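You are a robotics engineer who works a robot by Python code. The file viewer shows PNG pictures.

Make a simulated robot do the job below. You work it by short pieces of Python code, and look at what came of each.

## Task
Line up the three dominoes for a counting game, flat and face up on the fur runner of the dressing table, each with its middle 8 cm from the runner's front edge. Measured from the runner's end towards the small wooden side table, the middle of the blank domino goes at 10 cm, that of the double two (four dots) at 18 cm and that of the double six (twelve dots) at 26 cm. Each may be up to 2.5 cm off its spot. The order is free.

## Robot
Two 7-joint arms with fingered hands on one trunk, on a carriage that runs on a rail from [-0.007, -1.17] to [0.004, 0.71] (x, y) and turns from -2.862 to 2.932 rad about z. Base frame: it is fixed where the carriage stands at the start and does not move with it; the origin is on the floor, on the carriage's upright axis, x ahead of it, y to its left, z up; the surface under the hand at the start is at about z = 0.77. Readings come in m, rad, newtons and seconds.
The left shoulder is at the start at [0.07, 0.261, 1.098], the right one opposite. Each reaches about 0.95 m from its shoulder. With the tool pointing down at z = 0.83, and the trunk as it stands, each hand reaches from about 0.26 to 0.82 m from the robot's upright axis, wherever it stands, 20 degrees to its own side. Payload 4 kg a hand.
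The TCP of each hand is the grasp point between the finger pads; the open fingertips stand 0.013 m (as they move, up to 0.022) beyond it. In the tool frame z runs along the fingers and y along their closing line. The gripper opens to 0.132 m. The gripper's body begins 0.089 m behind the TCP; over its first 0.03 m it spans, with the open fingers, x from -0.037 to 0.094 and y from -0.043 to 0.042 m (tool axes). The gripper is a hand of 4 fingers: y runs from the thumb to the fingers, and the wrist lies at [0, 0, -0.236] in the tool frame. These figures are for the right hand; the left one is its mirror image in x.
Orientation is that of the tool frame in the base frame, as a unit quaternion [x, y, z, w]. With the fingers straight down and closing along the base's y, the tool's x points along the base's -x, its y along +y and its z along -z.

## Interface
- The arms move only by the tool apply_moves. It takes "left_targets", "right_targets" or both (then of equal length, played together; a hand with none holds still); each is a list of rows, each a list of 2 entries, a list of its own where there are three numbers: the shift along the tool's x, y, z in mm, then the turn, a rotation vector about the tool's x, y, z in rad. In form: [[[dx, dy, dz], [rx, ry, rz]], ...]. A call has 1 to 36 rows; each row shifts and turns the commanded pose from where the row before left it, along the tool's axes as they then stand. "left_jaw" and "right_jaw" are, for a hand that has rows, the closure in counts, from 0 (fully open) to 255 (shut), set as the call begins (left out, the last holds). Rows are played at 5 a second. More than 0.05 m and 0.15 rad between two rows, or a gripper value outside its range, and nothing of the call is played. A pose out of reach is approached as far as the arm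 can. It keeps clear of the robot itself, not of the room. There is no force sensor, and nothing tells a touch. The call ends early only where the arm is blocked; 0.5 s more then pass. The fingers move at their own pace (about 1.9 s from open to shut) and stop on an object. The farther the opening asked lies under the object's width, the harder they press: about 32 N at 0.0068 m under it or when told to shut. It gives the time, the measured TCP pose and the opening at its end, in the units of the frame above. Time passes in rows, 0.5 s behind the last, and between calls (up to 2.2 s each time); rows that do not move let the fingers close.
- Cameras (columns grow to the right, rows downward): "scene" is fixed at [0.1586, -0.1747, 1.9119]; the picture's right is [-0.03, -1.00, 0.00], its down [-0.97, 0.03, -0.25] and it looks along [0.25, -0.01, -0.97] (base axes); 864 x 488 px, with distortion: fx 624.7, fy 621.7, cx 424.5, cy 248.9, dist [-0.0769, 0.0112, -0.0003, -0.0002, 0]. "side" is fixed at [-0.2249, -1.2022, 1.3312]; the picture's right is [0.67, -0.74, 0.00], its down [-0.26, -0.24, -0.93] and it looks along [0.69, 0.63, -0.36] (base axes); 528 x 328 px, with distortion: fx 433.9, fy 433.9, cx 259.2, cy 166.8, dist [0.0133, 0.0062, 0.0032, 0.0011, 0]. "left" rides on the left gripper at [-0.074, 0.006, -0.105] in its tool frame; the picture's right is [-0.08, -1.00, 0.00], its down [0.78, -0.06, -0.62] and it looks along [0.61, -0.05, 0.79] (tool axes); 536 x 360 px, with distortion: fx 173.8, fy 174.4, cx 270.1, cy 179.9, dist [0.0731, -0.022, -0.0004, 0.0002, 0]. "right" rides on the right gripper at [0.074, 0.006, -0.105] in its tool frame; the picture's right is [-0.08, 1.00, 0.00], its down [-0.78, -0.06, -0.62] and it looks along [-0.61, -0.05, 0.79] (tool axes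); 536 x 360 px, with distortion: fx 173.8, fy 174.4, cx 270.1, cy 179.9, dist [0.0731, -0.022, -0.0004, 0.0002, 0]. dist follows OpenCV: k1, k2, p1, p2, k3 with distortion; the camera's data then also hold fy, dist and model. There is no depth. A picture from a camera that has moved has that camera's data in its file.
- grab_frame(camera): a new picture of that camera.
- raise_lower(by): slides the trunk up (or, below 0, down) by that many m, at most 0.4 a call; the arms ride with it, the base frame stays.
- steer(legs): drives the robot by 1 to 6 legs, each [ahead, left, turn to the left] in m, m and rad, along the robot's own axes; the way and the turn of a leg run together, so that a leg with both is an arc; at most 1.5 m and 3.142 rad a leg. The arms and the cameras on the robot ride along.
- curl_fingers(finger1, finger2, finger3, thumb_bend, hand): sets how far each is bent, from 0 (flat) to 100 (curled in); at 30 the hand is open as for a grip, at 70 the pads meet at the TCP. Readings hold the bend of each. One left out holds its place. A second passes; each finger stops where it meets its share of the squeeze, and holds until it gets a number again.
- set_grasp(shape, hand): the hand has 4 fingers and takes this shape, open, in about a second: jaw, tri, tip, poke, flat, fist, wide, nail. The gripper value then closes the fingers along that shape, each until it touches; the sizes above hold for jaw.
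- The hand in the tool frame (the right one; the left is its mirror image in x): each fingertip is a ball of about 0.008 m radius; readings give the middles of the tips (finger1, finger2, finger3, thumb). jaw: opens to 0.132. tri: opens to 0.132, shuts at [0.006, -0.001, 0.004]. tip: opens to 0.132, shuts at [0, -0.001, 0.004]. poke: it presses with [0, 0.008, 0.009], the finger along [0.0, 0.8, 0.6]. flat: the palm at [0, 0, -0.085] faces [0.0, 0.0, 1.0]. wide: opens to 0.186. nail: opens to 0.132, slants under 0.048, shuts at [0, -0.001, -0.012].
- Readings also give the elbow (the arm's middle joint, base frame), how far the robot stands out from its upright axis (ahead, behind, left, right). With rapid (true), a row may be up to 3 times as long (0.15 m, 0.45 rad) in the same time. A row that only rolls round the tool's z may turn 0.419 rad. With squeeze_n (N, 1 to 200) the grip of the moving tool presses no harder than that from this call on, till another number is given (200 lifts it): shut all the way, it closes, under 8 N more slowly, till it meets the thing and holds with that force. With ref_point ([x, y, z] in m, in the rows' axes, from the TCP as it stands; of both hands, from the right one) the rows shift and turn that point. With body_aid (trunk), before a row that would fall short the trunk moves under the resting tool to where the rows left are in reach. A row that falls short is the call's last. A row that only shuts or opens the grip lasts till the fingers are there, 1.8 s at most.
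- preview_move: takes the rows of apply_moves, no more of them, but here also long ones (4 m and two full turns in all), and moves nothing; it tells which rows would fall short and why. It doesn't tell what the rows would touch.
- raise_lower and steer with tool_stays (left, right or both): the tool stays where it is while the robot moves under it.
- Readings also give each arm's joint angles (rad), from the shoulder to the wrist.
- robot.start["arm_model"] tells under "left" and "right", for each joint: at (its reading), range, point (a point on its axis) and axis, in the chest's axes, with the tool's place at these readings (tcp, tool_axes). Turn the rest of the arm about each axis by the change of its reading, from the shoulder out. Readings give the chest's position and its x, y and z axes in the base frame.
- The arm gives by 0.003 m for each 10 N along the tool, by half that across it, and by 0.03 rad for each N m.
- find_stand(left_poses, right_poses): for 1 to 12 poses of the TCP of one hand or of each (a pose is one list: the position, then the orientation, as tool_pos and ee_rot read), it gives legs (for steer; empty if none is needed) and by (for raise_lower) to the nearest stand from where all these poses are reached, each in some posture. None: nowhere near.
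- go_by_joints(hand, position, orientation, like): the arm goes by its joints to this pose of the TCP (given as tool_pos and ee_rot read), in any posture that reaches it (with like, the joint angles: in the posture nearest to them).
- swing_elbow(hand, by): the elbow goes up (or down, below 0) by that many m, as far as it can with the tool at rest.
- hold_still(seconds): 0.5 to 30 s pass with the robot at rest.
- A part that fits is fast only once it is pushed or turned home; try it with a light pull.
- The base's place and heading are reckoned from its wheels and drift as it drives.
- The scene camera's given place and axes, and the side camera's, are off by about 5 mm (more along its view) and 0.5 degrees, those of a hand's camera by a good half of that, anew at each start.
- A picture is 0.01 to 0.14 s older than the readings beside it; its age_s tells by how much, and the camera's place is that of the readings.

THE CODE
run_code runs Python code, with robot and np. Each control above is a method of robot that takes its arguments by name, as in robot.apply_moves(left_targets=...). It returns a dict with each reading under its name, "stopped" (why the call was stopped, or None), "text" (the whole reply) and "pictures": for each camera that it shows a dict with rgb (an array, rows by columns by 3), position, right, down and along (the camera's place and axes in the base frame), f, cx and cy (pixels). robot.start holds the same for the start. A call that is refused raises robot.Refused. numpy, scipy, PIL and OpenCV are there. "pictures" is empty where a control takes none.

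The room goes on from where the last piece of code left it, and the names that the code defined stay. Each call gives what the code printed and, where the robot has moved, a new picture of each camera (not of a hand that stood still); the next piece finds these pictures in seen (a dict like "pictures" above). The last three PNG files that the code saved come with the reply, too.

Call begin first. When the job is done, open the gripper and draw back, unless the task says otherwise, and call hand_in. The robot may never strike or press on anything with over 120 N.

Request:
begin()

```text
The code runs in /workdir/runs/start0.
time: 0.0
left_tool_pos: [0.561, 0.0119, 1.1398]
left_ee_rot: [0.0, 1.0, 0.001, 0.0]
left_finger_gap: 0.1316
left_shape: jaw
left_bend: [30.0, 30.0, 30.0, 30.0]
left_fingertips: [[-0.0229, 0.0739, 0.005], [0.0, 0.0745, 0.0052], [0.0228, 0.0738, 0.0052], [0.0004, -0.0759, 0.0044]]
left_joint angles: [1.936, 0.124, -1.339, 0.998, -1.396, 1.991, -0.616]
left_elbow: [0.4154, 0.2773, 1.239]
right_tool_pos: [0.4468, -0.5143, 1.0587]
right_ee_rot: [0.001, 1.0, 0.0, 0.0]
right_finger_gap: 0.132
right_shape: jaw
right_bend: [30.0, 30.0, 30.0, 30.0]
right_fingertips: [[0.0234, 0.0741, 0.005], [-0.0002, 0.0735, 0.0046], [-0.0233, 0.0744, 0.0046], [0.0002, -0.0749, 0.0039]]
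right_joint angles: [-0.07, 2.271, -0.096, 1.62, -0.869, 1.395, 1.546]
right_elbow: [0.1198, -0.5478, 1.3314]
trunk travel left (down, up): [-0.575, 0.365]
robot x, y, heading: [0.0029, 0.0001, -0.003]
stands out: [0.669, 0.218, 0.92, 1.381]
chest position: [-0.0003, -0.0002, 1.0967]
chest axes: [[1.0, 0.0, 0.0], [0.0, 1.0, 0.0], [0.0, 0.0, 1.0]]
at 0 s; pictures: scene, right, left, side
```

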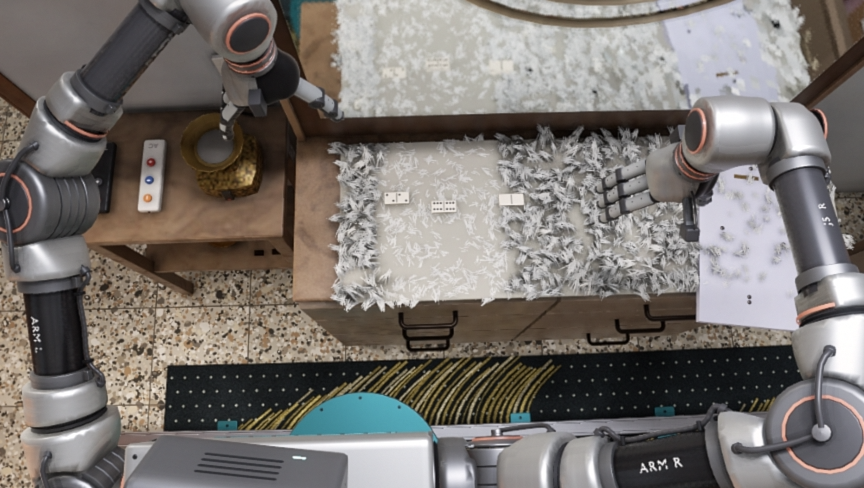

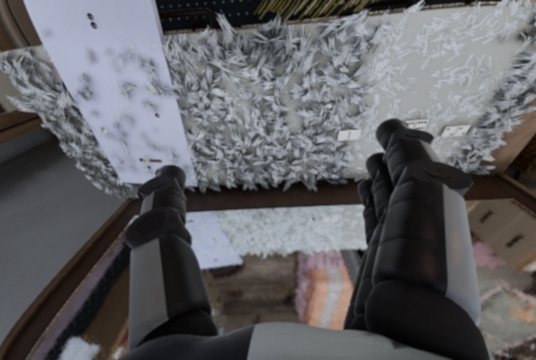

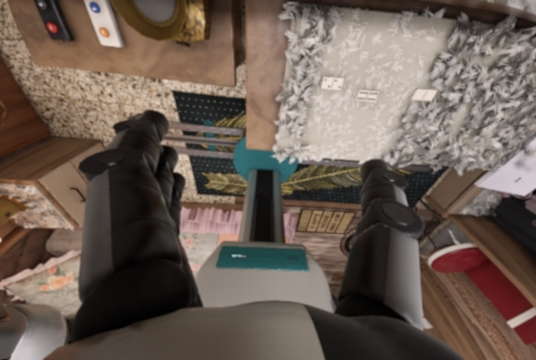

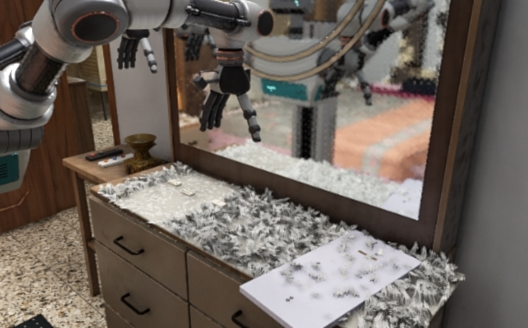

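```python
import cv2, json
from PIL import Image
S=robot.start
print(S.keys())
for k,v in S['pictures'].items():
    print(k,{a:(b if a!='rgb' else b.shape) for a,b in v.items()})
print(json.dumps(S['arm_model'],default=lambda o:o.tolist()))
def crop(p,x0,y0,x1,y1,s,name):
    im=Image.fromarray(p['rgb'][y0:y1,x0:x1]).resize(((x1-x0)*s,(y1-y0)*s),Image.BICUBIC); im.save(name)
crop(S['pictures']['scene'],280,100,580,330,4,'a.png')
crop(S['pictures']['left'],230,0,480,180,4,'b.png')
crop(S['pictures']['side'],60,130,300,280,5,'c.png')
```

```text
dict_keys(['stopped', 'text', 'time', 'left_tool_pos', 'left_ee_rot', 'left_finger_gap', 'left_shape', 'left_bend', 'left_fingertips', 'left_joint angles', 'left_elbow', 'right_tool_pos', 'right_ee_rot', 'right_finger_gap', 'right_shape', 'right_bend', 'right_fingertips', 'right_joint angles', 'right_elbow', 'trunk travel left (down, up)', 'robot x, y, heading', 'stands out', 'chest position', 'chest axes', 'pictures', 'arm_model'])
scene {'position': array([ 0.1586, -0.1747,  1.9119]), 'right': array([-0.0268, -0.9996,  0.    ]), 'down': array([-0.9685,  0.026 , -0.2475]), 'along': array([ 0.2474, -0.0066, -0.9689]), 'f': 624.7, 'cx': 424.5, 'cy': 248.9, 'fy': 621.7, 'dist': array([-0.0769,  0.0112, -0.0003, -0.0002,  0.    ]), 'model': 'radial', 'age_s': 0.023, 'rgb': (488, 864, 3)}
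right {'position': array([ 0.3736, -0.5078,  1.1642]), 'right': array([ 7.940e-02,  9.968e-01, -5.000e-04]), 'down': array([ 0.785 , -0.0622,  0.6163]), 'along': array([ 0.6143, -0.0493, -0.7875]), 'f': 173.8, 'cx': 270.1, 'cy': 179.9, 'fy': 174.4, 'dist': array([ 0.0731, -0.022 , -0.0004,  0.0002,  0.    ]), 'model': 'radial', 'age_s': 0.026, 'rgb': (360, 536, 3)}
left {'position': array([0.6365, 0.0179, 1.2478]), 'right': array([ 0.0786, -0.9969,  0.0013]), 'down': array([-0.7859, -0.0611,  0.6154]), 'along': array([-0.6134, -0.0493, -0.7882]), 'f': 173.8, 'cx': 270.1, 'cy': 179.9, 'fy': 174.4, 'dist': array([ 0.0731, -0.022 , -0.0004,  0.0002,  0.    ]), 'model': 'radial', 'age_s': 0.021, 'rgb': (360, 536, 3)}
side {'position': array([-0.2249, -1.2022,  1.3312]), 'right': array([ 0.6692, -0.7431,  0.    ]), 'down': array([-0.2649, -0.2386, -0.9343]), 'along': array([ 0.6943,  0.6252, -0.3565]), 'f': 433.9, 'cx': 259.2, 'cy': 166.8, 'fy': 433.9, 'dist': array([0.0133, 0.0062, 0.0032, 0.0011, 0.    ]), 'model': 'radial', 'age_s': 0.022, 'rgb': (328, 528, 3)}
{"left": {"at": [1.93574, 0.12339, -1.33884, 0.99746, -1.39679, 1.99177, -0.61662], "range": [[-1.15192, 2.96706], [-0.40143, 2.56563], [-2.56563, 2.56563], [0.03491, 2.51327], [-2.86234, 2.86234], [-2.00713, 2.00713], [-3.00197, 3.00197]], "point": [[0.07, 0.1879, 0.0], [0.07, 0.261, 0.0], [0.1736, 0.2748, 0.0396], [0.4163, 0.2766, 0.14], [0.4961, 0.2175, 0.1882], [0.5618, 0.0128, 0.2799], [0.5618, 0.0128, 0.2249]], "axis": [[0.0, -1.0, 0.0], [-0.3569, 0.0, 0.9341], [-0.927, -0.1231, -0.3542], [0.3738, -0.2281, -0.899], [-0.5279, 0.7447, -0.4084], [0.8158, 0.5783, -0.0001], [0.0002, -0.0001, 1.0]], "slides": [false, false, false, false, false, false, false], "tcp": [0.5618, 0.0128, 0.0436], "tool_axes": [[-1.0, 0.0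, 0.0002], [0.0, 1.0, 0.0001], [-0.0002, 0.0001, -1.0]]}, "right": {"at": [-0.07034, 2.2712, -0.09617, 1.61984, -0.8697, 1.39522, 1.54671], "range": [[-1.15192, 2.96706], [-0.40143, 2.56563], [-2.56563, 2.56563], [0.03491, 2.51327], [-2.86234, 2.86234], [-2.00713, 2.00713], [-3.00197, 3.00197]], "point": [[0.07, -0.188, 0.0], [0.07, -0.2611, 0.0], [0.0751, -0.3465, 0.0719], [0.1178, -0.5479, 0.235], [0.2249, -0.5745, 0.2365], [0.4476, -0.5152, 0.1972], [0.4476, -0.5152, 0.1422]], "axis": [[0.0, -1.0, 0.0], [-0.9975, 0.0, 0.0704], [0.0453, -0.7646, 0.6429], [0.1494, 0.6415, 0.7525], [0.9843, -0.0244, -0.1747], [0.0248, 0.9997, 0.0001], [0.0, 0.0001, -1.0]], "slides": [false, false, false, false, false, false, false], "tcp": [0.4476, -0.5152, -0.0391], "tool_axes": [[-1.0, 0.0007, 0.0], [0.0007, 1.0, 0.0001], [0.0, 0.0001, -1.0]]}}
at 0 s; pictures: a.png, b.png, c.png
```

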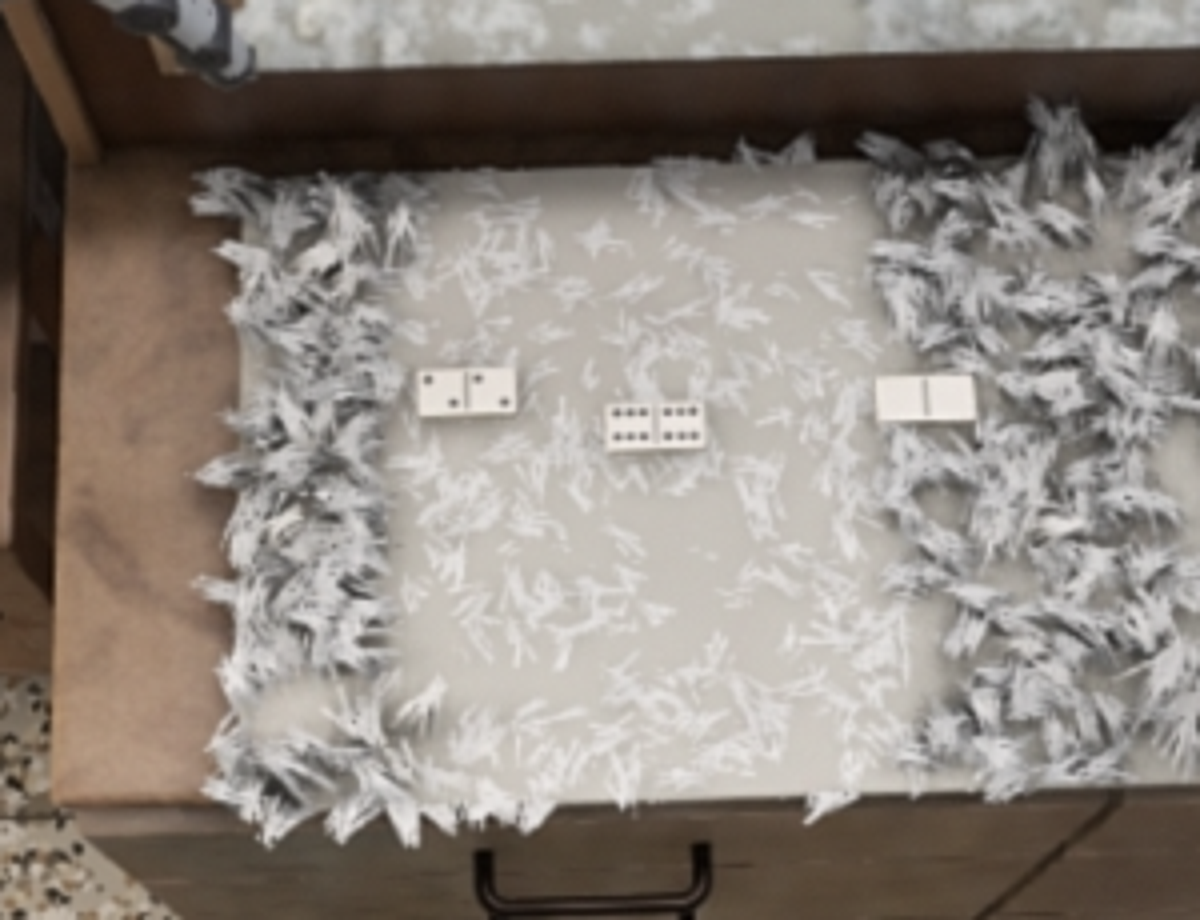

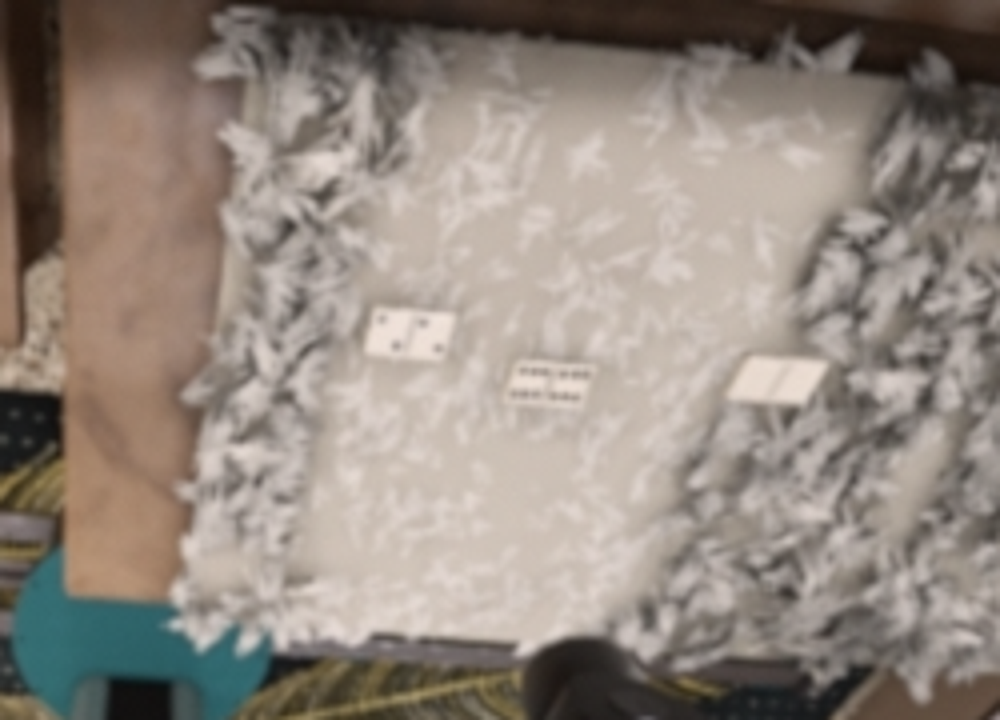

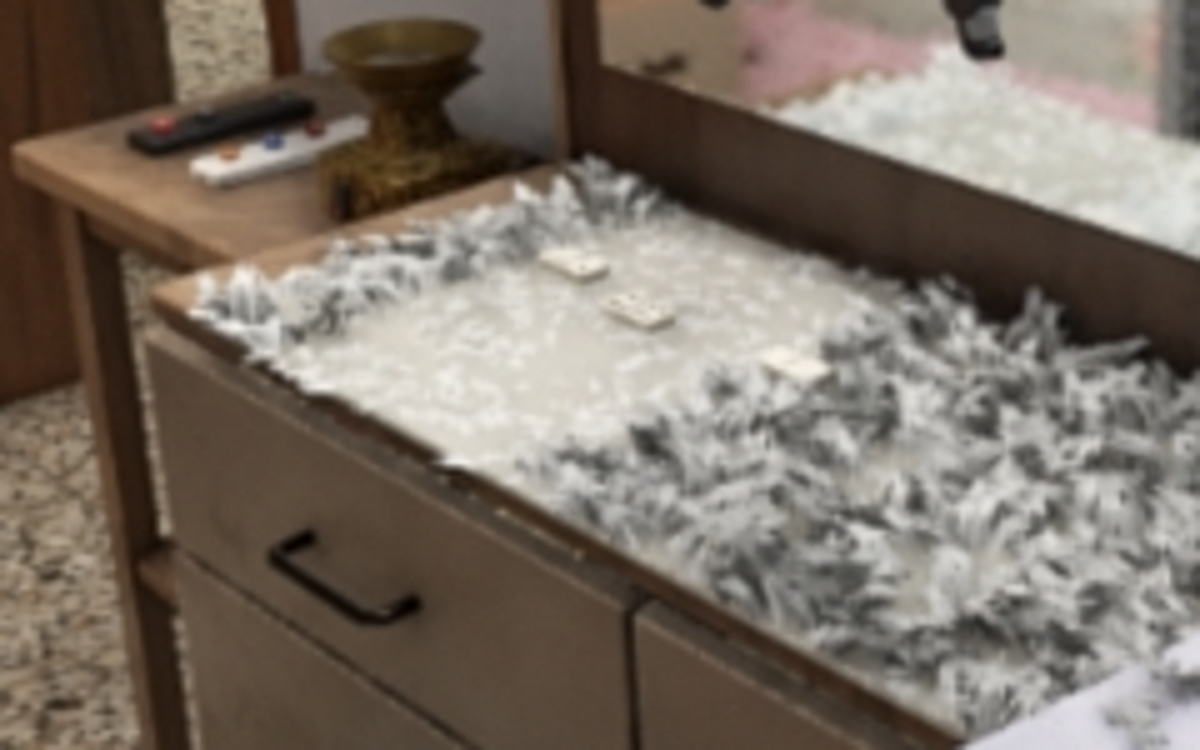

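```python
from scipy.spatial.transform import Rotation as Rot
def ray(p,u,v):
    K=np.array([[p['f'],0,p['cx']],[0,p.get('fy',p['f']),p['cy']],[0,0,1]])
    xy=cv2.undistortPointsIter(np.array([[[u,v]]],float),K,np.array(p['dist'],float),None,None,(3,100,1e-10))[0,0]
    d=xy[0]*np.array(p['right'])+xy[1]*np.array(p['down'])+np.array(p['along'])
    return np.array(p['position']),d/np.linalg.norm(d)
def onz(p,u,v,z):
    o,d=ray(p,u,v); return o+d*(z-o[2])/d[2]
def proj(p,P):
    P=np.atleast_2d(P)-np.array(p['position'])
    c=np.stack([P@p['right'],P@p['down'],P@p['along']],1)
    K=np.array([[p['f'],0,p['cx']],[0,p.get('fy',p['f']),p['cy']],[0,0,1]])
    return cv2.projectPoints(c,np.zeros(3),np.zeros(3),K,np.array(p['dist'],float))[0][:,0]
def tri(obs):
    A=np.zeros((3,3));b=np.zeros(3);R=[]
    for p,u,v in obs:
        o,d=ray(p,u,v);M=np.eye(3)-np.outer(d,d);A+=M;b+=M@o;R.append((o,M))
    X=np.linalg.solve(A,b)
    return X,[round(float(np.linalg.norm(M@(X-o))),4) for o,M in R]
P0=S['pictures']
def un(X,Y,x0,y0,s): return (x0+(X+.5)/s-.5,y0+(Y+.5)/s-.5)
sc=lambda X,Y:(P0['scene'],*un(X,Y,280,100,4))
lf=lambda X,Y:(P0['left'],*un(X,Y,230,0,4))
sd=lambda X,Y:(P0['side'],*un(X,Y,60,130,5))
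np.set_printoptions(precision=4,suppress=True)
print('two',tri([sc(467,391),lf(410,333),sd(574,261)]))
print('six',tri([sc(655,425),lf(550,383),sd(638,308)]))
print('blank',tri([sc(926,397),lf(779,379),sd(795,362)]))
print('table corner',tri([sc(52,803),lf(67,593),sd(152,293)]))
for z in (0.77,0.78):
  print(z)
  for n,q in dict(two=(467,391),six=(655,425),blank=(926,397),end1=(240,350),end2=(243,400),end3=(228,700),front1=(580,803),front2=(750,797),front3=(900,792),back=(600,165),corner=(52,803),cb=(68,165),a=(418,368),b=(516,366),c=(517,413),d=(419,416)).items():
    print(n,onz(*sc(*q),z))
```

```text
two (array([ 0.5595, -0.1307,  0.78  ]), [0.0079, 0.0104, 0.0053])
six (array([ 0.5391, -0.221 ,  0.7812]), [0.0075, 0.0105, 0.0049])
blank (array([ 0.5493, -0.3511,  0.7833]), [0.0076, 0.0102, 0.0041])
table corner (array([0.3676, 0.0702, 0.7587]), [0.0083, 0.0073, 0.0056])
0.77
two [ 0.5546 -0.131   0.77  ]
six [ 0.5349 -0.221   0.77  ]
blank [ 0.5458 -0.3523  0.77  ]
end1 [ 0.5788 -0.0212  0.77  ]
end2 [ 0.5531 -0.0229  0.77  ]
end3 [ 0.4047 -0.0169  0.77  ]
front1 [ 0.3515 -0.1801  0.77  ]
front2 [ 0.3522 -0.2587  0.77  ]
front3 [ 0.3526 -0.3284  0.77  ]
back [ 0.6715 -0.1986  0.77  ]
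corner [0.3577 0.0646 0.77  ]
cb [0.6793 0.0653 0.77  ]
a [ 0.5671 -0.1075  0.77  ]
b [ 0.5668 -0.1549  0.77  ]
c [ 0.5428 -0.1549  0.77  ]
d [ 0.5425 -0.1077  0.77  ]
0.78
two [ 0.5512 -0.1314  0.78  ]
six [ 0.5316 -0.2206  0.78  ]
blank [ 0.5424 -0.3507  0.78  ]
end1 [ 0.5751 -0.0226  0.78  ]
end2 [ 0.5496 -0.0242  0.78  ]
end3 [ 0.4025 -0.0183  0.78  ]
front1 [ 0.3498 -0.18    0.78  ]
front2 [ 0.3505 -0.258   0.78  ]
front3 [ 0.3509 -0.327   0.78  ]
back [ 0.667  -0.1984  0.78  ]
corner [0.356  0.0626 0.78  ]
cb [0.6747 0.0632 0.78  ]
a [ 0.5635 -0.1081  0.78  ]
b [ 0.5632 -0.1551  0.78  ]
c [ 0.5394 -0.1551  0.78  ]
d [ 0.5392 -0.1083  0.78  ]
at 0 s; pictures: none, as the robot has not moved
```

```python
last=S
def upd(r):
    global last
    last=r
    if r.get('stopped'): print('STOPPED',r['stopped'])
    return r
def pose(h): return np.array(last[h+'_tool_pos']),Rot.from_quat(last[h+'_ee_rot'])
def mkrows(p0,R0,p1,R1,step=0.03,astep=0.12,n=None):
    d=np.array(p1)-p0; rv=(R0.inv()*R1).as_rotvec()
    if n is None: n=max(1,int(np.ceil(max(np.linalg.norm(d)/step,np.linalg.norm(rv)/astep))))
    rows=[];R=R0
    for i in range(n):
        rows.append([(R.inv().apply(d/n)*1000).tolist(),(rv/n).tolist()]); R=R*Rot.from_rotvec(rv/n)
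    return rows
def show(h):
    p,R=pose(h); print(h,'t',last['time'],p,'rot',R.as_quat(),'gap',last[h+'_finger_gap'],'j',last[h+'_joint angles'],'elbow',last[h+'_elbow'])
def goto(h,p1,R1=None,step=0.03,jaw=None,preview=False,**kw):
    p0,R0=pose(h)
    if R1 is None: R1=R0
    rows=mkrows(p0,R0,p1,R1,step)
    a={h+'_targets':rows}
    if preview:
        print(robot.preview_move(**a)['text']); return
    if jaw is not None: a[h+'_jaw']=jaw
    r=upd(robot.apply_moves(**a,**kw)); show(h); return r
def down(yaw): # yaw 0: tool y = base +y
    return Rot.from_euler('z',yaw)*Rot.from_quat([0,1,0,0])
RG=down(np.pi/2); print(RG.as_matrix())
goto('left',[0.46,0.20,1.14],preview=True)
goto('right',[0.50,-0.30,0.95],RG,preview=True)
```

```text
[[-0. -1.  0.]
 [-1.  0.  0.]
 [-0.  0. -1.]]
every row is in reach
left fingertips at the last pose, as now bent (base frame): [[0.484, 0.275, 1.136], [0.461, 0.275, 1.136], [0.438, 0.275, 1.136], [0.461, 0.125, 1.137]]
every row is in reach
right fingertips at the last pose, as now bent (base frame): [[0.426, -0.324, 0.944], [0.426, -0.301, 0.944], [0.426, -0.278, 0.944], [0.575, -0.301, 0.945]]
at 0 s; pictures: scene, side
```

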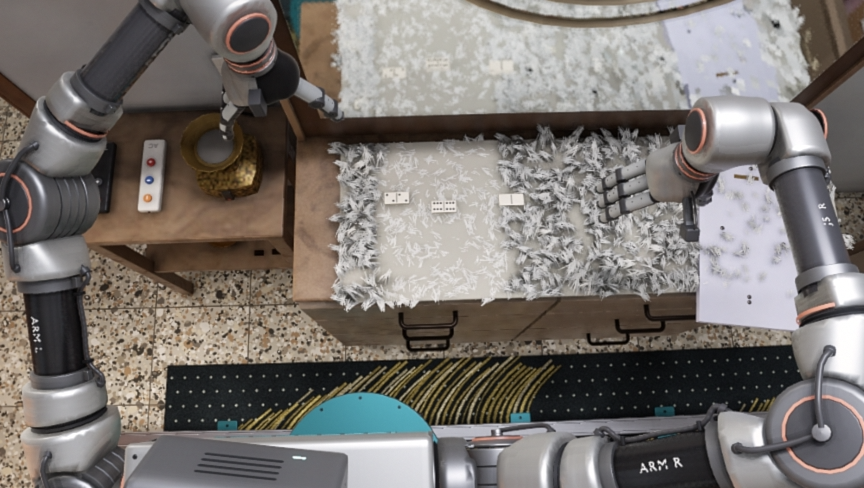

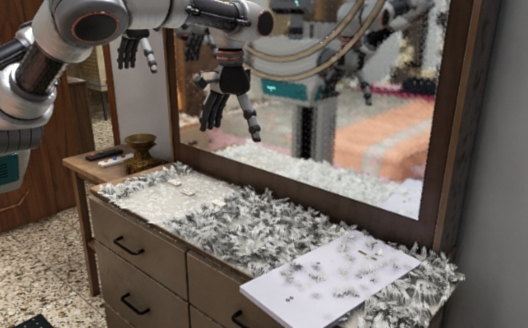

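```python
goto('left',[0.48,0.13,1.14])
PL1=last['pictures']
goto('right',[0.49,-0.33,0.96],RG)
upd(robot.set_grasp(shape='nail',hand='right')); print(last['text'])
```

```text
left t 1.5 [0.4807 0.1299 1.1388] rot [ 0.     1.    -0.001  0.001] gap 0.1316 j [2.133, 0.532, -1.611, 1.529, -1.089, 1.826, -0.52] elbow [0.3537, 0.4239, 1.2768]
right t 4.8 [ 0.4918 -0.3296  0.9584] rot [ 0.7076 -0.7066  0.002   0.    ] gap 0.132 j [-0.569, 2.356, 0.407, 1.829, -0.984, 1.157, 0.515] elbow [0.2411, -0.5158, 1.3109]
time: 5.7
left_tool_pos: [0.4811, 0.1297, 1.1396]
left_ee_rot: [0.0, 1.0, 0.001, -0.001]
left_finger_gap: 0.1316
left_shape: jaw
left_bend: [30.0, 30.0, 30.0, 30.0]
left_fingertips: [[-0.0229, 0.0739, 0.005], [0.0, 0.0745, 0.0052], [0.0228, 0.0738, 0.0052], [0.0004, -0.0759, 0.0044]]
left_joint angles: [2.131, 0.531, -1.611, 1.527, -1.089, 1.829, -0.52]
left_elbow: [0.355, 0.4223, 1.2789]
right_tool_pos: [0.4914, -0.3294, 0.9585]
right_ee_rot: [0.707, -0.707, -0.001, -0.001]
right_finger_gap: 0.1321
right_shape: nail
right_bend: [5.0, 30.0, 5.0, 28.0]
right_fingertips: [[0.0225, 0.0988, -0.0097], [-0.0002, 0.0735, 0.0046], [-0.0229, 0.0988, -0.0095], [0.0003, -0.0759, 0.004]]
right_joint angles: [-0.569, 2.351, 0.407, 1.829, -0.981, 1.157, 0.515]
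right_elbow: [0.241, -0.5183, 1.3125]
trunk travel left (down, up): [-0.575, 0.365]
robot x, y, heading: [0.0029, 0.0001, -0.003]
stands out: [0.588, 0.219, 0.92, 1.381]
chest position: [-0.0002, -0.0002, 1.0971]
chest axes: [[1.0, 0.0, -0.0001], [0.0, 1.0, 0.0], [0.0001, 0.0, 1.0]]
at 6 s; pictures: scene, right, left, side
```

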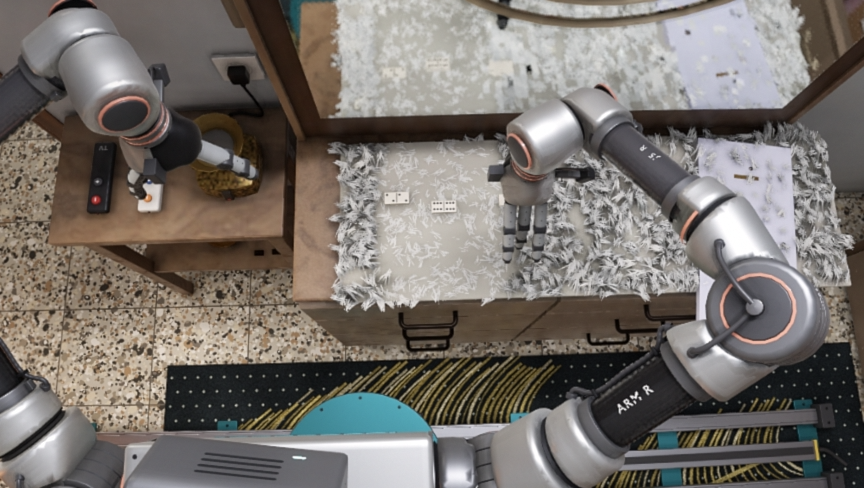

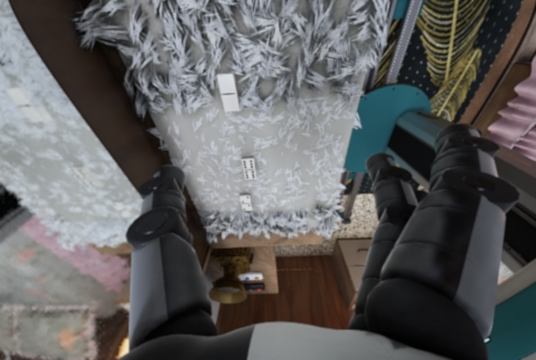

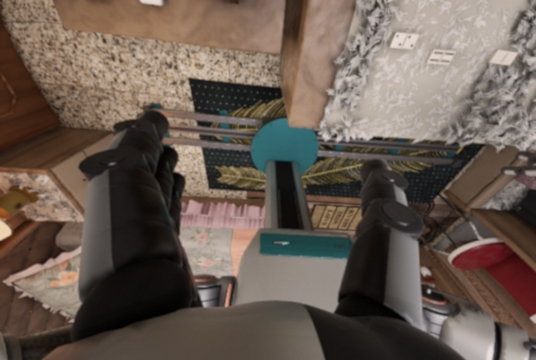

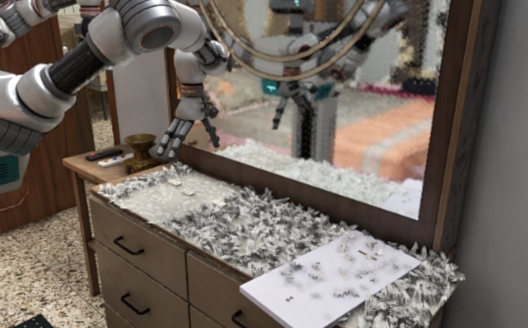

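```python
V=[last['pictures'].get('right') or seen['right']]
Z=[[[0,0,0],[0,0,0]]]
upd(robot.apply_moves(right_targets=Z,right_jaw=188)); show('right'); print(last['right_fingertips'],last['right_bend'])
goto('right',[0.54,-0.35,0.87],RG); V.append(last['pictures']['right']); print(last['right_fingertips'])
goto('right',[0.54,-0.22,0.87],RG); V.append(last['pictures']['right'])
goto('right',[0.50,-0.13,0.87],RG); V.append(last['pictures']['right'])
for i in (1,2,3): crop(V[i],130,0,430,260,4,f'v{i}.png')
```

```text
right t 8.2 [ 0.4913 -0.3295  0.9585] rot [ 0.7071 -0.7071 -0.001  -0.001 ] gap 0.0334 j [-0.569, 2.351, 0.407, 1.829, -0.981, 1.157, 0.515] elbow [0.241, -0.5183, 1.3125]
[[0.0219, 0.1021, -0.0121], [-0.0004, 0.0239, -0.0117], [-0.0234, 0.102, -0.0123], [0.0001, -0.0293, -0.0121]] [2.0, 65.0, 2.0, 44.0]
right t 9.5 [ 0.5397 -0.3522  0.8699] rot [ 0.7071 -0.7071 -0.001   0.    ] gap 0.0346 j [-0.824, 2.384, 0.412, 1.667, -1.014, 1.011, 0.431] elbow [0.295, -0.5061, 1.2682]
Traceback (most recent call last):
  File "code5", line 5, in <module>
    goto('right',[0.54,-0.35,0.87],RG); V.append(last['pictures']['right']); print(last['right_fingertips'])
                                                 ~~~~~~~~~~~~~~~~^^^^^^^^^
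KeyError: 'right'
at 9 s; pictures: scene, right, side
```

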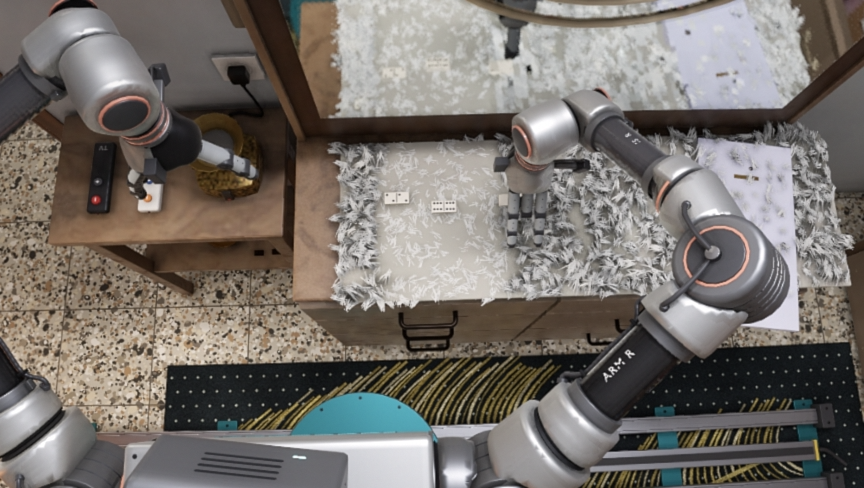

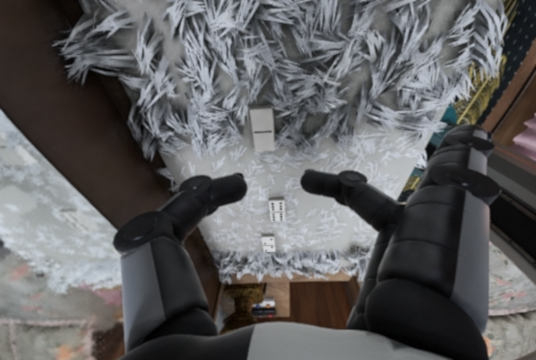

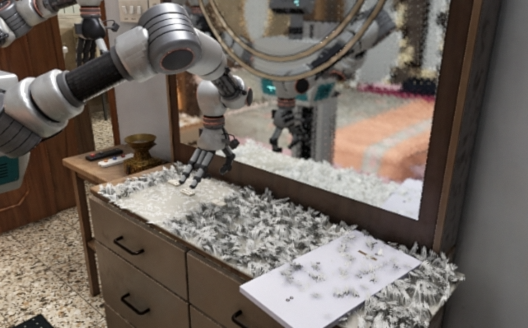

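```python
def grab(c):
    r=robot.grab_frame(camera=c); return r['pictures'][c]
V.append(grab('right')); print(last['right_fingertips'],last['right_bend'])
goto('right',[0.54,-0.22,0.87],RG); V.append(grab('right'))
goto('right',[0.51,-0.13,0.87],RG); V.append(grab('right'))
for i in (1,2,3): crop(V[i],160,20,400,280,4,f'v{i}.png'); print(V[i]['position'],V[i]['along'])
```

```text
[[0.0225, 0.1014, -0.011], [-0.0001, 0.0247, -0.0102], [-0.0234, 0.1011, -0.011], [-0.0007, -0.0269, -0.0132]] [1.0, 64.0, 1.0, 47.0]
right t 10.9 [ 0.5387 -0.2194  0.8691] rot [-0.7071  0.7071 -0.003  -0.003 ] gap 0.0346 j [-0.977, 2.567, 0.689, 1.693, -1.082, 1.052, 0.764] elbow [0.3521, -0.4463, 1.2591]
right t 11.8 [ 0.5204 -0.1618  0.871 ] rot [ 0.7076 -0.7066  0.     -0.001 ] gap 0.0346 j [-1.155, 2.564, 1.009, 1.717, -1.257, 1.215, 0.986] elbow [0.377, -0.4434, 1.2127]
[ 0.5344 -0.426   0.9746] [ 0.0463  0.6168 -0.7857]
[ 0.5333 -0.2931  0.9767] [ 0.0468  0.6084 -0.7922]
[ 0.5148 -0.2371  0.9776] [ 0.0485  0.6155 -0.7866]
at 12 s; pictures: scene, right, side, v1.png, v2.png, v3.png
```

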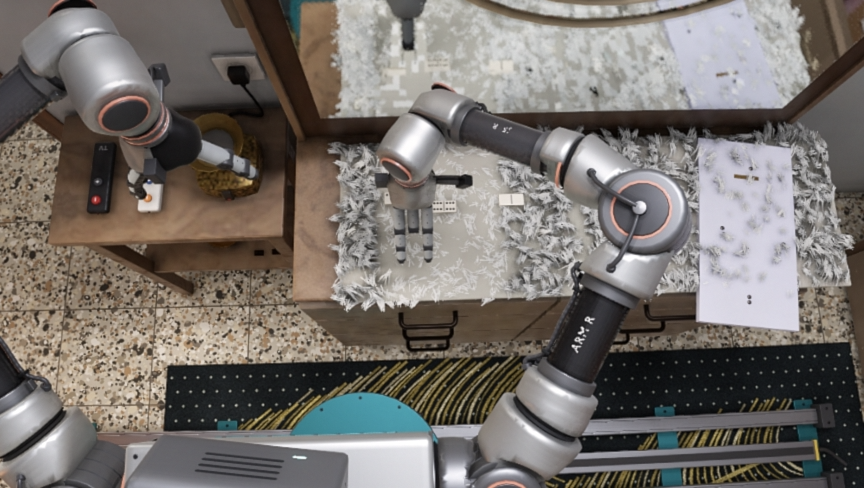

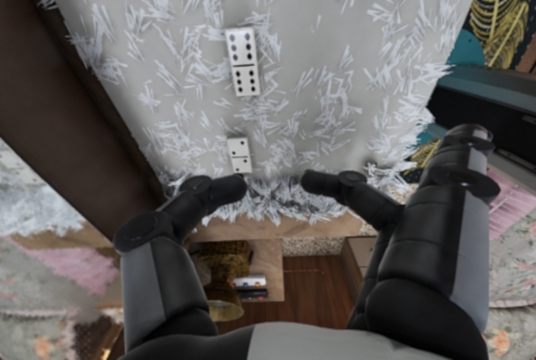

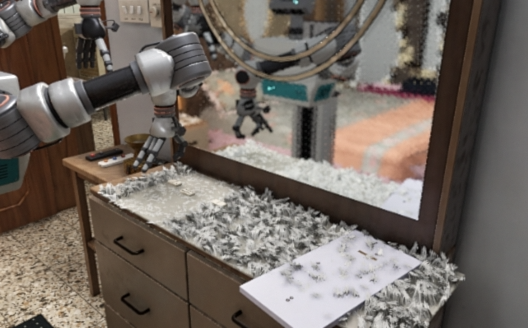

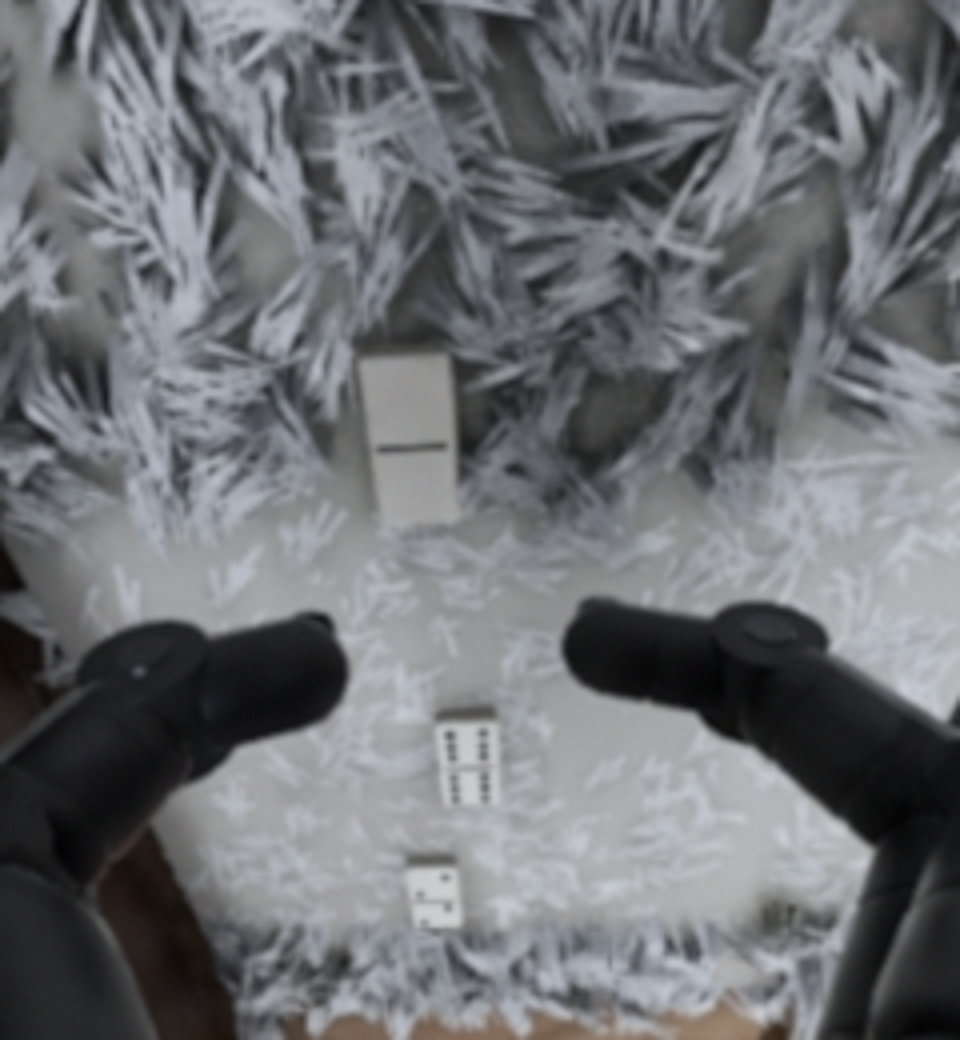

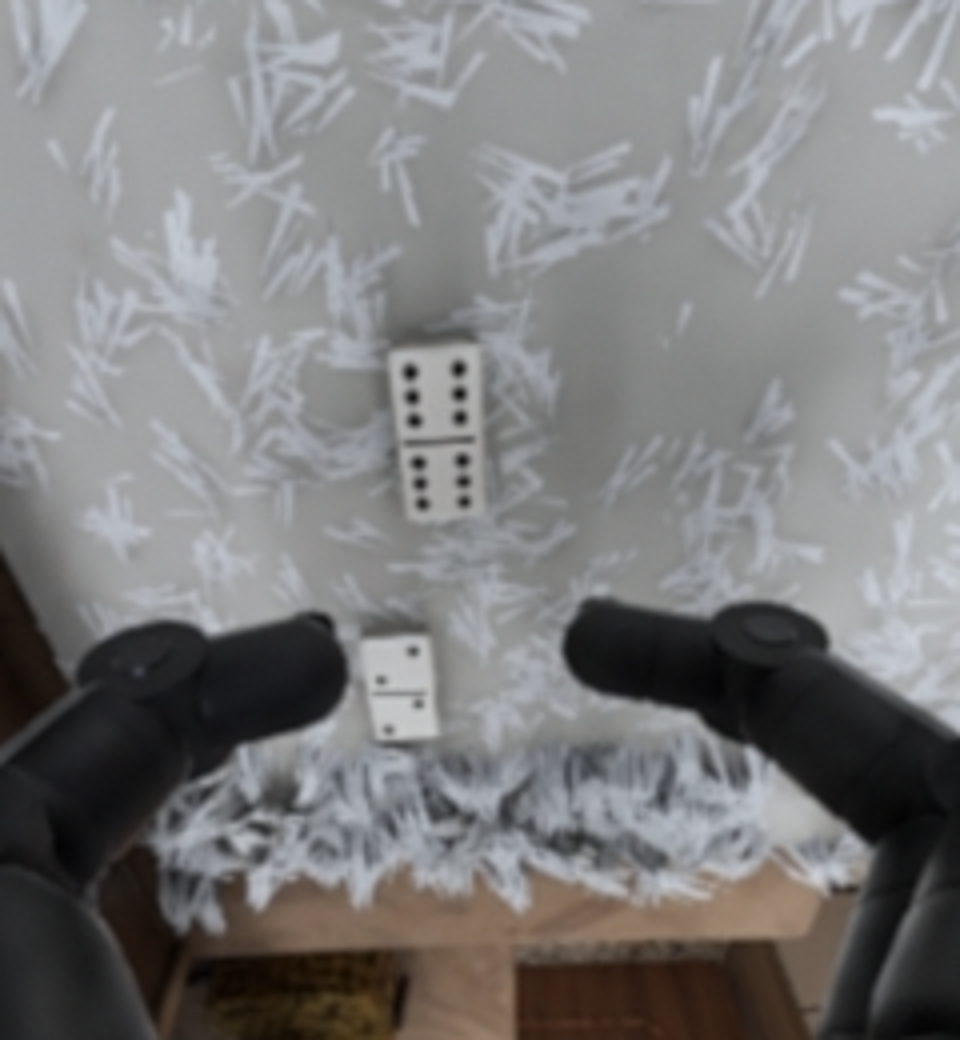

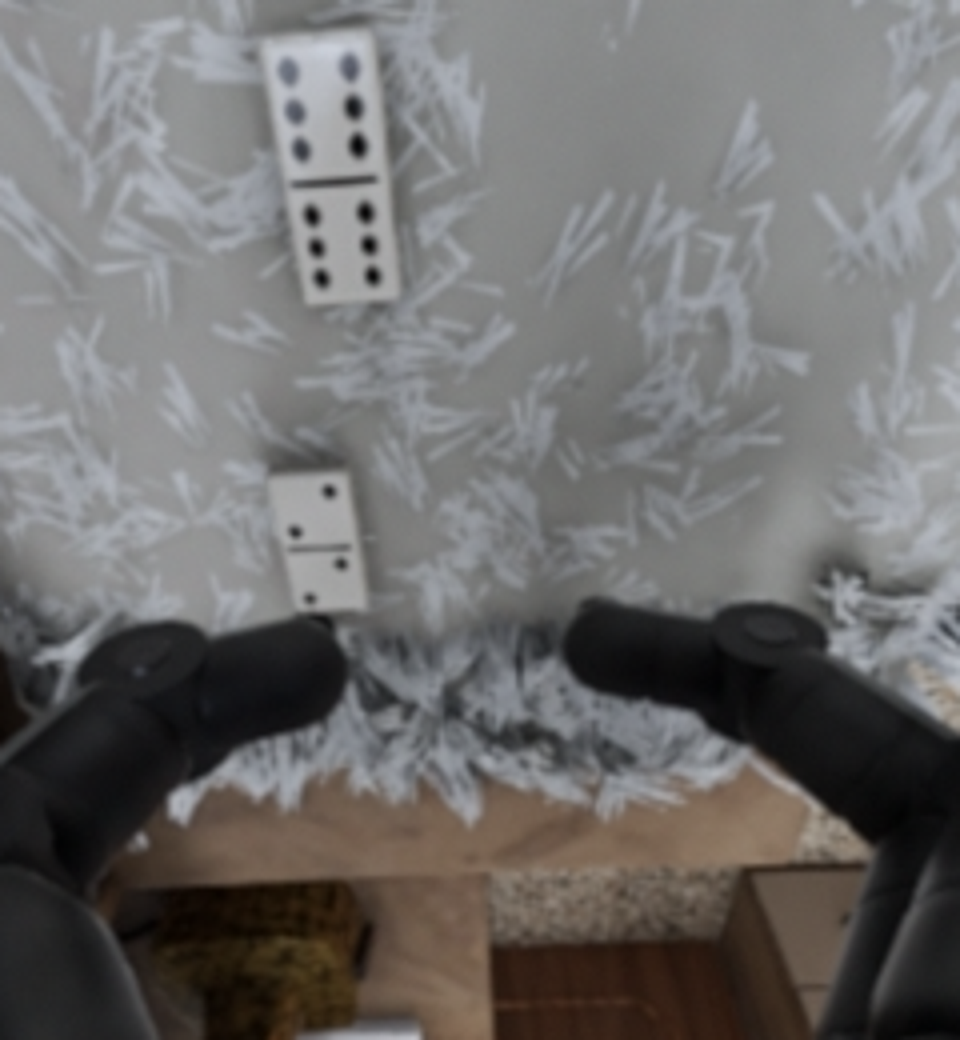

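```python
print(last['text'][:700])
v=lambda i,X,Y:(V[i],*un(X,Y,160,20,4))
print('six',tri([v(1,468,768),v(2,440,441),v(3,334,181)]))
print('two',tri([v(1,434,903),v(2,399,693),v(3,320,548)]))
print('blank',tri([v(1,411,447),(V[0],229.5,94.5)]))
for z in (0.775,0.78,0.785):
    print(z,onz(*v(1,411,447),z),onz(*v(2,440,441),z),onz(*v(3,334,181),z),onz(*v(3,320,548),z))
print('corners six',[onz(*v(3,*q),0.78) for q in [(262,38),(372,30),(398,299),(305,304)]])
print('corners two',[onz(*v(3,*q),0.78) for q in [(269,473),(347,470),(367,609),(296,612)]])
print('corners blank',[onz(*v(1,*q),0.78) for q in [(360,357),(451,352),(458,521),(381,526)]])
p,R=pose('right')
for t in last['right_fingertips']: print(t,(proj(V[3],p+R.apply(t))[0]-[160,20]+.5)*4)
for q in ([0.555,-0.131,0.78],[0.43,-0.12,0.78],[0.43,-0.2,0.78],[0.43,-0.28,0.78]):
    goto('right',q,RG,preview=True)
```

```text
time: 11.8
left_tool_pos: [0.4811, 0.1296, 1.1398]
left_ee_rot: [0.0, 1.0, 0.001, -0.001]
left_finger_gap: 0.1316
left_shape: jaw
left_bend: [30.0, 30.0, 30.0, 30.0]
left_fingertips: [[-0.0229, 0.0739, 0.005], [0.0, 0.0745, 0.0052], [0.0228, 0.0738, 0.0052], [0.0004, -0.0759, 0.0044]]
left_joint angles: [2.135, 0.529, -1.609, 1.522, -1.087, 1.833, -0.522]
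left_elbow: [0.357, 0.4239, 1.2746]
right_tool_pos: [0.5204, -0.1618, 0.871]
right_ee_rot: [0.708, -0.707, 0.0, -0.001]
right_finger_gap: 0.0346
right_shape: nail
right_bend: [1.0, 64.0, 1.0, 47.0]
right_fingertips: [[0.0225, 0.1014, -0.011], [-0.0001, 0.0247, -0.0102], [-0.0234, 0.1011, -0.011], [-0.0007, -0.0269, -0.0132]]
right_joint ang
six (array([ 0.5396, -0.2211,  0.7938]), [0.0003, 0.0006, 0.0003])
two (array([ 0.5605, -0.132 ,  0.7946]), [0.0001, 0.0004, 0.0005])
blank (array([ 0.5488, -0.3456,  0.7796]), [0.0006, 0.0006])
0.775 [ 0.5497 -0.3432  0.775 ] [ 0.54   -0.2131  0.775 ] [ 0.5422 -0.2198  0.775 ] [ 0.5648 -0.121   0.775 ]
0.78 [ 0.5493 -0.3453  0.78  ] [ 0.5398 -0.2151  0.78  ] [ 0.5415 -0.2203  0.78  ] [ 0.5636 -0.1239  0.78  ]
0.785 [ 0.5489 -0.3474  0.785 ] [ 0.5396 -0.2171  0.785 ] [ 0.5408 -0.2207  0.785 ] [ 0.5624 -0.1268  0.785 ]
corners six [array([ 0.5521, -0.2453,  0.78  ]), array([ 0.5289, -0.2449,  0.78  ]), array([ 0.5296, -0.1948,  0.78  ]), array([ 0.5537, -0.1953,  0.78  ])]
corners two [array([ 0.574 , -0.1506,  0.78  ]), array([ 0.5504, -0.1499,  0.78  ]), array([ 0.5519, -0.0986,  0.78  ]), array([ 0.5767, -0.0993,  0.78  ])]
corners blank [array([ 0.5602, -0.3709,  0.78  ]), array([ 0.5359, -0.3703,  0.78  ]), array([ 0.5372, -0.3204,  0.78  ]), array([ 0.5614, -0.3205,  0.78  ])]
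[0.0225, 0.1014, -0.011] [1148.9264  472.5707]
[-0.0001, 0.0247, -0.0102] [585.9775 632.1946]
[-0.0234, 0.1011, -0.011] [1008.0889  709.3643]
[-0.0007, -0.0269, -0.0132] [291.1298 664.2952]
right hand would fall short: row 1, 2, 3, 4 (row 1: joint 1, 2 at its end (1 is at the shoulder); short by 0.023 m and 0.0 rad; another posture of the arm reaches the last pose; with body_aid the robot looks for a place from which the rows are in reach)
right fingertips at the last pose, as now bent (base frame): [[0.453, -0.153, 0.791], [0.529, -0.13, 0.79], [0.453, -0.107, 0.791], [0.581, -0.13, 0.794]]
right hand would fall short: row 1, 2, 3, 4, 5 (row 1: joint 1, 2 at its end (1 is at the shoulder); short by 0.017 m and 0.0 rad; another posture of the arm reaches the last pose; with body_aid the robot looks for a place from which the rows are in reach)
right fingertips at the last pose, as now bent (base frame): [[0.328, -0.142, 0.791], [0.404, -0.119, 0.79], [0.328, -0.096, 0.791], [0.456, -0.119, 0.793]]
every row is in reach
right fingertips at the last pose, as now bent (base frame): [[0.328, -0.222, 0.791], [0.404, -0.199, 0.79], [0.328, -0.176, 0.791], [0.456, -0.199, 0.793]]
every row is in reach
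right fingertips at the last pose, as now bent (base frame): [[0.329, -0.302, 0.791], [0.405, -0.279, 0.79], [0.329, -0.256, 0.791], [0.457, -0.279, 0.793]]
at 12 s; pictures: scene, side
```

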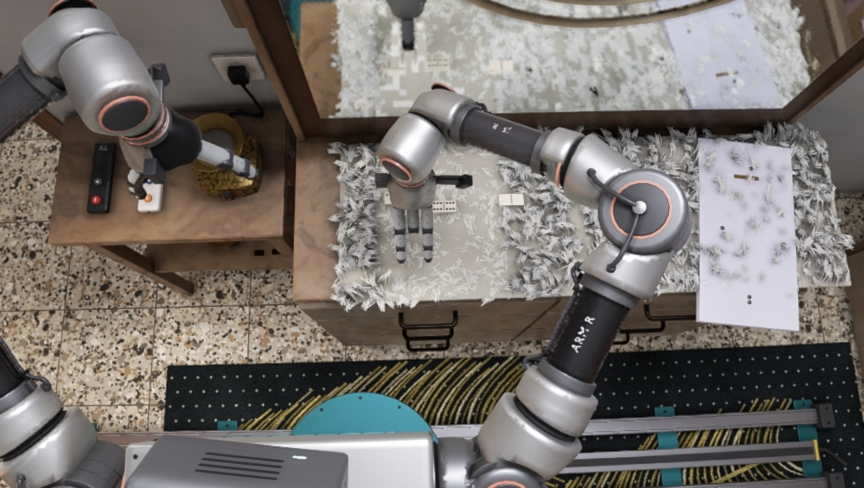

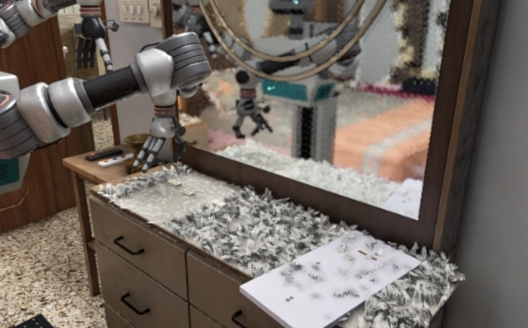

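```python
goto('right',[0.51,-0.23,0.89],RG)
upd(robot.swing_elbow(hand='right',by=-0.14)); show('right')
for q in ([0.56,-0.131,0.79],[0.43,-0.12,0.79],[0.43,-0.28,0.79],[0.55,-0.35,0.79]):
    goto('right',q,RG,preview=True)
```

```text
right t 12.9 [ 0.5096 -0.2299  0.8895] rot [ 0.7071 -0.7071 -0.001  -0.003 ] gap 0.0346 j [-1.049, 2.403, 0.916, 1.789, -1.241, 1.223, 0.867] elbow [0.3344, -0.4958, 1.2265]
right t 13.5 [ 0.5101 -0.2302  0.8891] rot [ 0.7071 -0.7071 -0.001  -0.002 ] gap 0.0346 j [-1.145, 2.363, 1.059, 1.784, -1.311, 1.314, 0.895] elbow [0.3384, -0.5023, 1.1994]
right hand would fall short: row 3, 4, 5 (row 3: joint 1, 2 at its end (1 is at the shoulder); short by 0.02 m and 0.0 rad; another posture of the arm reaches the last pose; with body_aid the robot looks for a place from which the rows are in reach)
right fingertips at the last pose, as now bent (base frame): [[0.458, -0.153, 0.802], [0.534, -0.13, 0.801], [0.458, -0.107, 0.802], [0.586, -0.13, 0.804]]
right hand would fall short: row 5, 6 (row 5: joint 1, 2 at its end (1 is at the shoulder); short by 0.029 m and 0.0 rad; another posture of the arm reaches the last pose; with body_aid the robot looks for a place from which the rows are in reach)
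right fingertips at the last pose, as now bent (base frame): [[0.328, -0.142, 0.802], [0.404, -0.119, 0.801], [0.328, -0.096, 0.802], [0.456, -0.119, 0.804]]
every row is in reach
right fingertips at the last pose, as now bent (base frame): [[0.328, -0.302, 0.802], [0.404, -0.279, 0.801], [0.328, -0.256, 0.802], [0.456, -0.279, 0.804]]
every row is in reach
right fingertips at the last pose, as now bent (base frame): [[0.448, -0.372, 0.802], [0.524, -0.349, 0.801], [0.448, -0.326, 0.802], [0.576, -0.349, 0.804]]
at 14 s; pictures: scene, right, side
```

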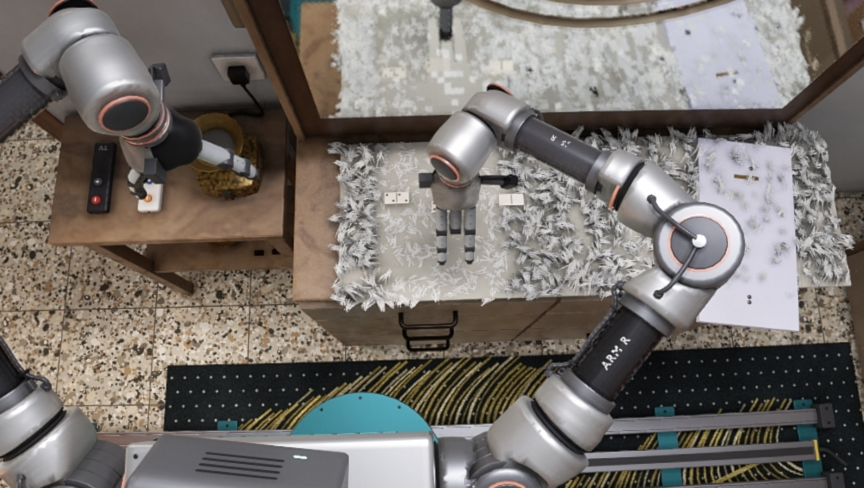

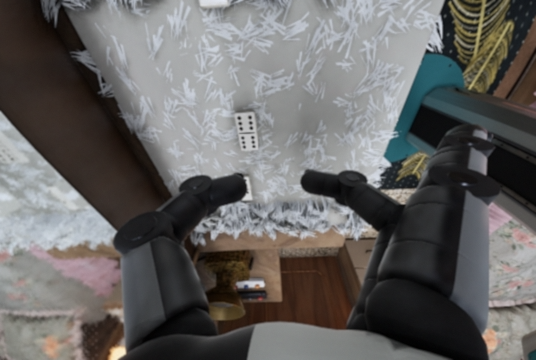

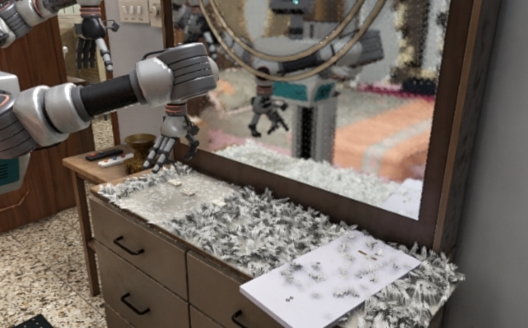

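```python
pl=grab('left')
crop(pl,0,0,300,260,4,'a.png')
for q in [(5,60),(20,90),(38,122),(30,130),(80,133)]: print(q,onz(pl,*q,0.0))
for q in [(50,243),(62,118),(290,240)]: print(q,onz(P0['scene'],*q,0.65))
for q in [(0,70),(35,112),(0,112),(40,125)]: print(q,onz(seen['scene'],*q,0.0),onz(seen['scene'],*q,1.0))
print(robot.find_stand(right_poses=[[*q,*RG.as_quat()] for q in ([0.56,-0.131,0.79],[0.43,-0.12,0.79],[0.43,-0.28,0.79],[0.55,-0.35,0.79])])['text'])
```

```text
(5, 60) [0.3366 1.6523 0.    ]
(20, 90) [0.17  1.672 0.   ]
(38, 122) [-0.0367  1.6972  0.    ]
(30, 130) [-0.1019  1.7946  0.    ]
(80, 133) [-0.0964  1.459   0.    ]
(50, 243) [0.5154 0.6206 0.65  ]
(62, 118) [0.8111 0.6318 0.65  ]
(290, 240) [0.5077 0.0985 0.65  ]
(0, 70) [ 1.3486  1.3081 -0.    ] [0.7262 0.5325 1.    ]
(35, 112) [1.1749 1.1493 0.    ] [0.6434 0.4568 1.    ]
(0, 112) [1.1814 1.2795 0.    ] [0.6464 0.5189 1.    ]
(40, 125) [1.1242 1.1236 0.    ] [0.6192 0.4445 1.    ]
legs: []
by: 0.0
at 14 s; pictures: scene, side, a.png
```

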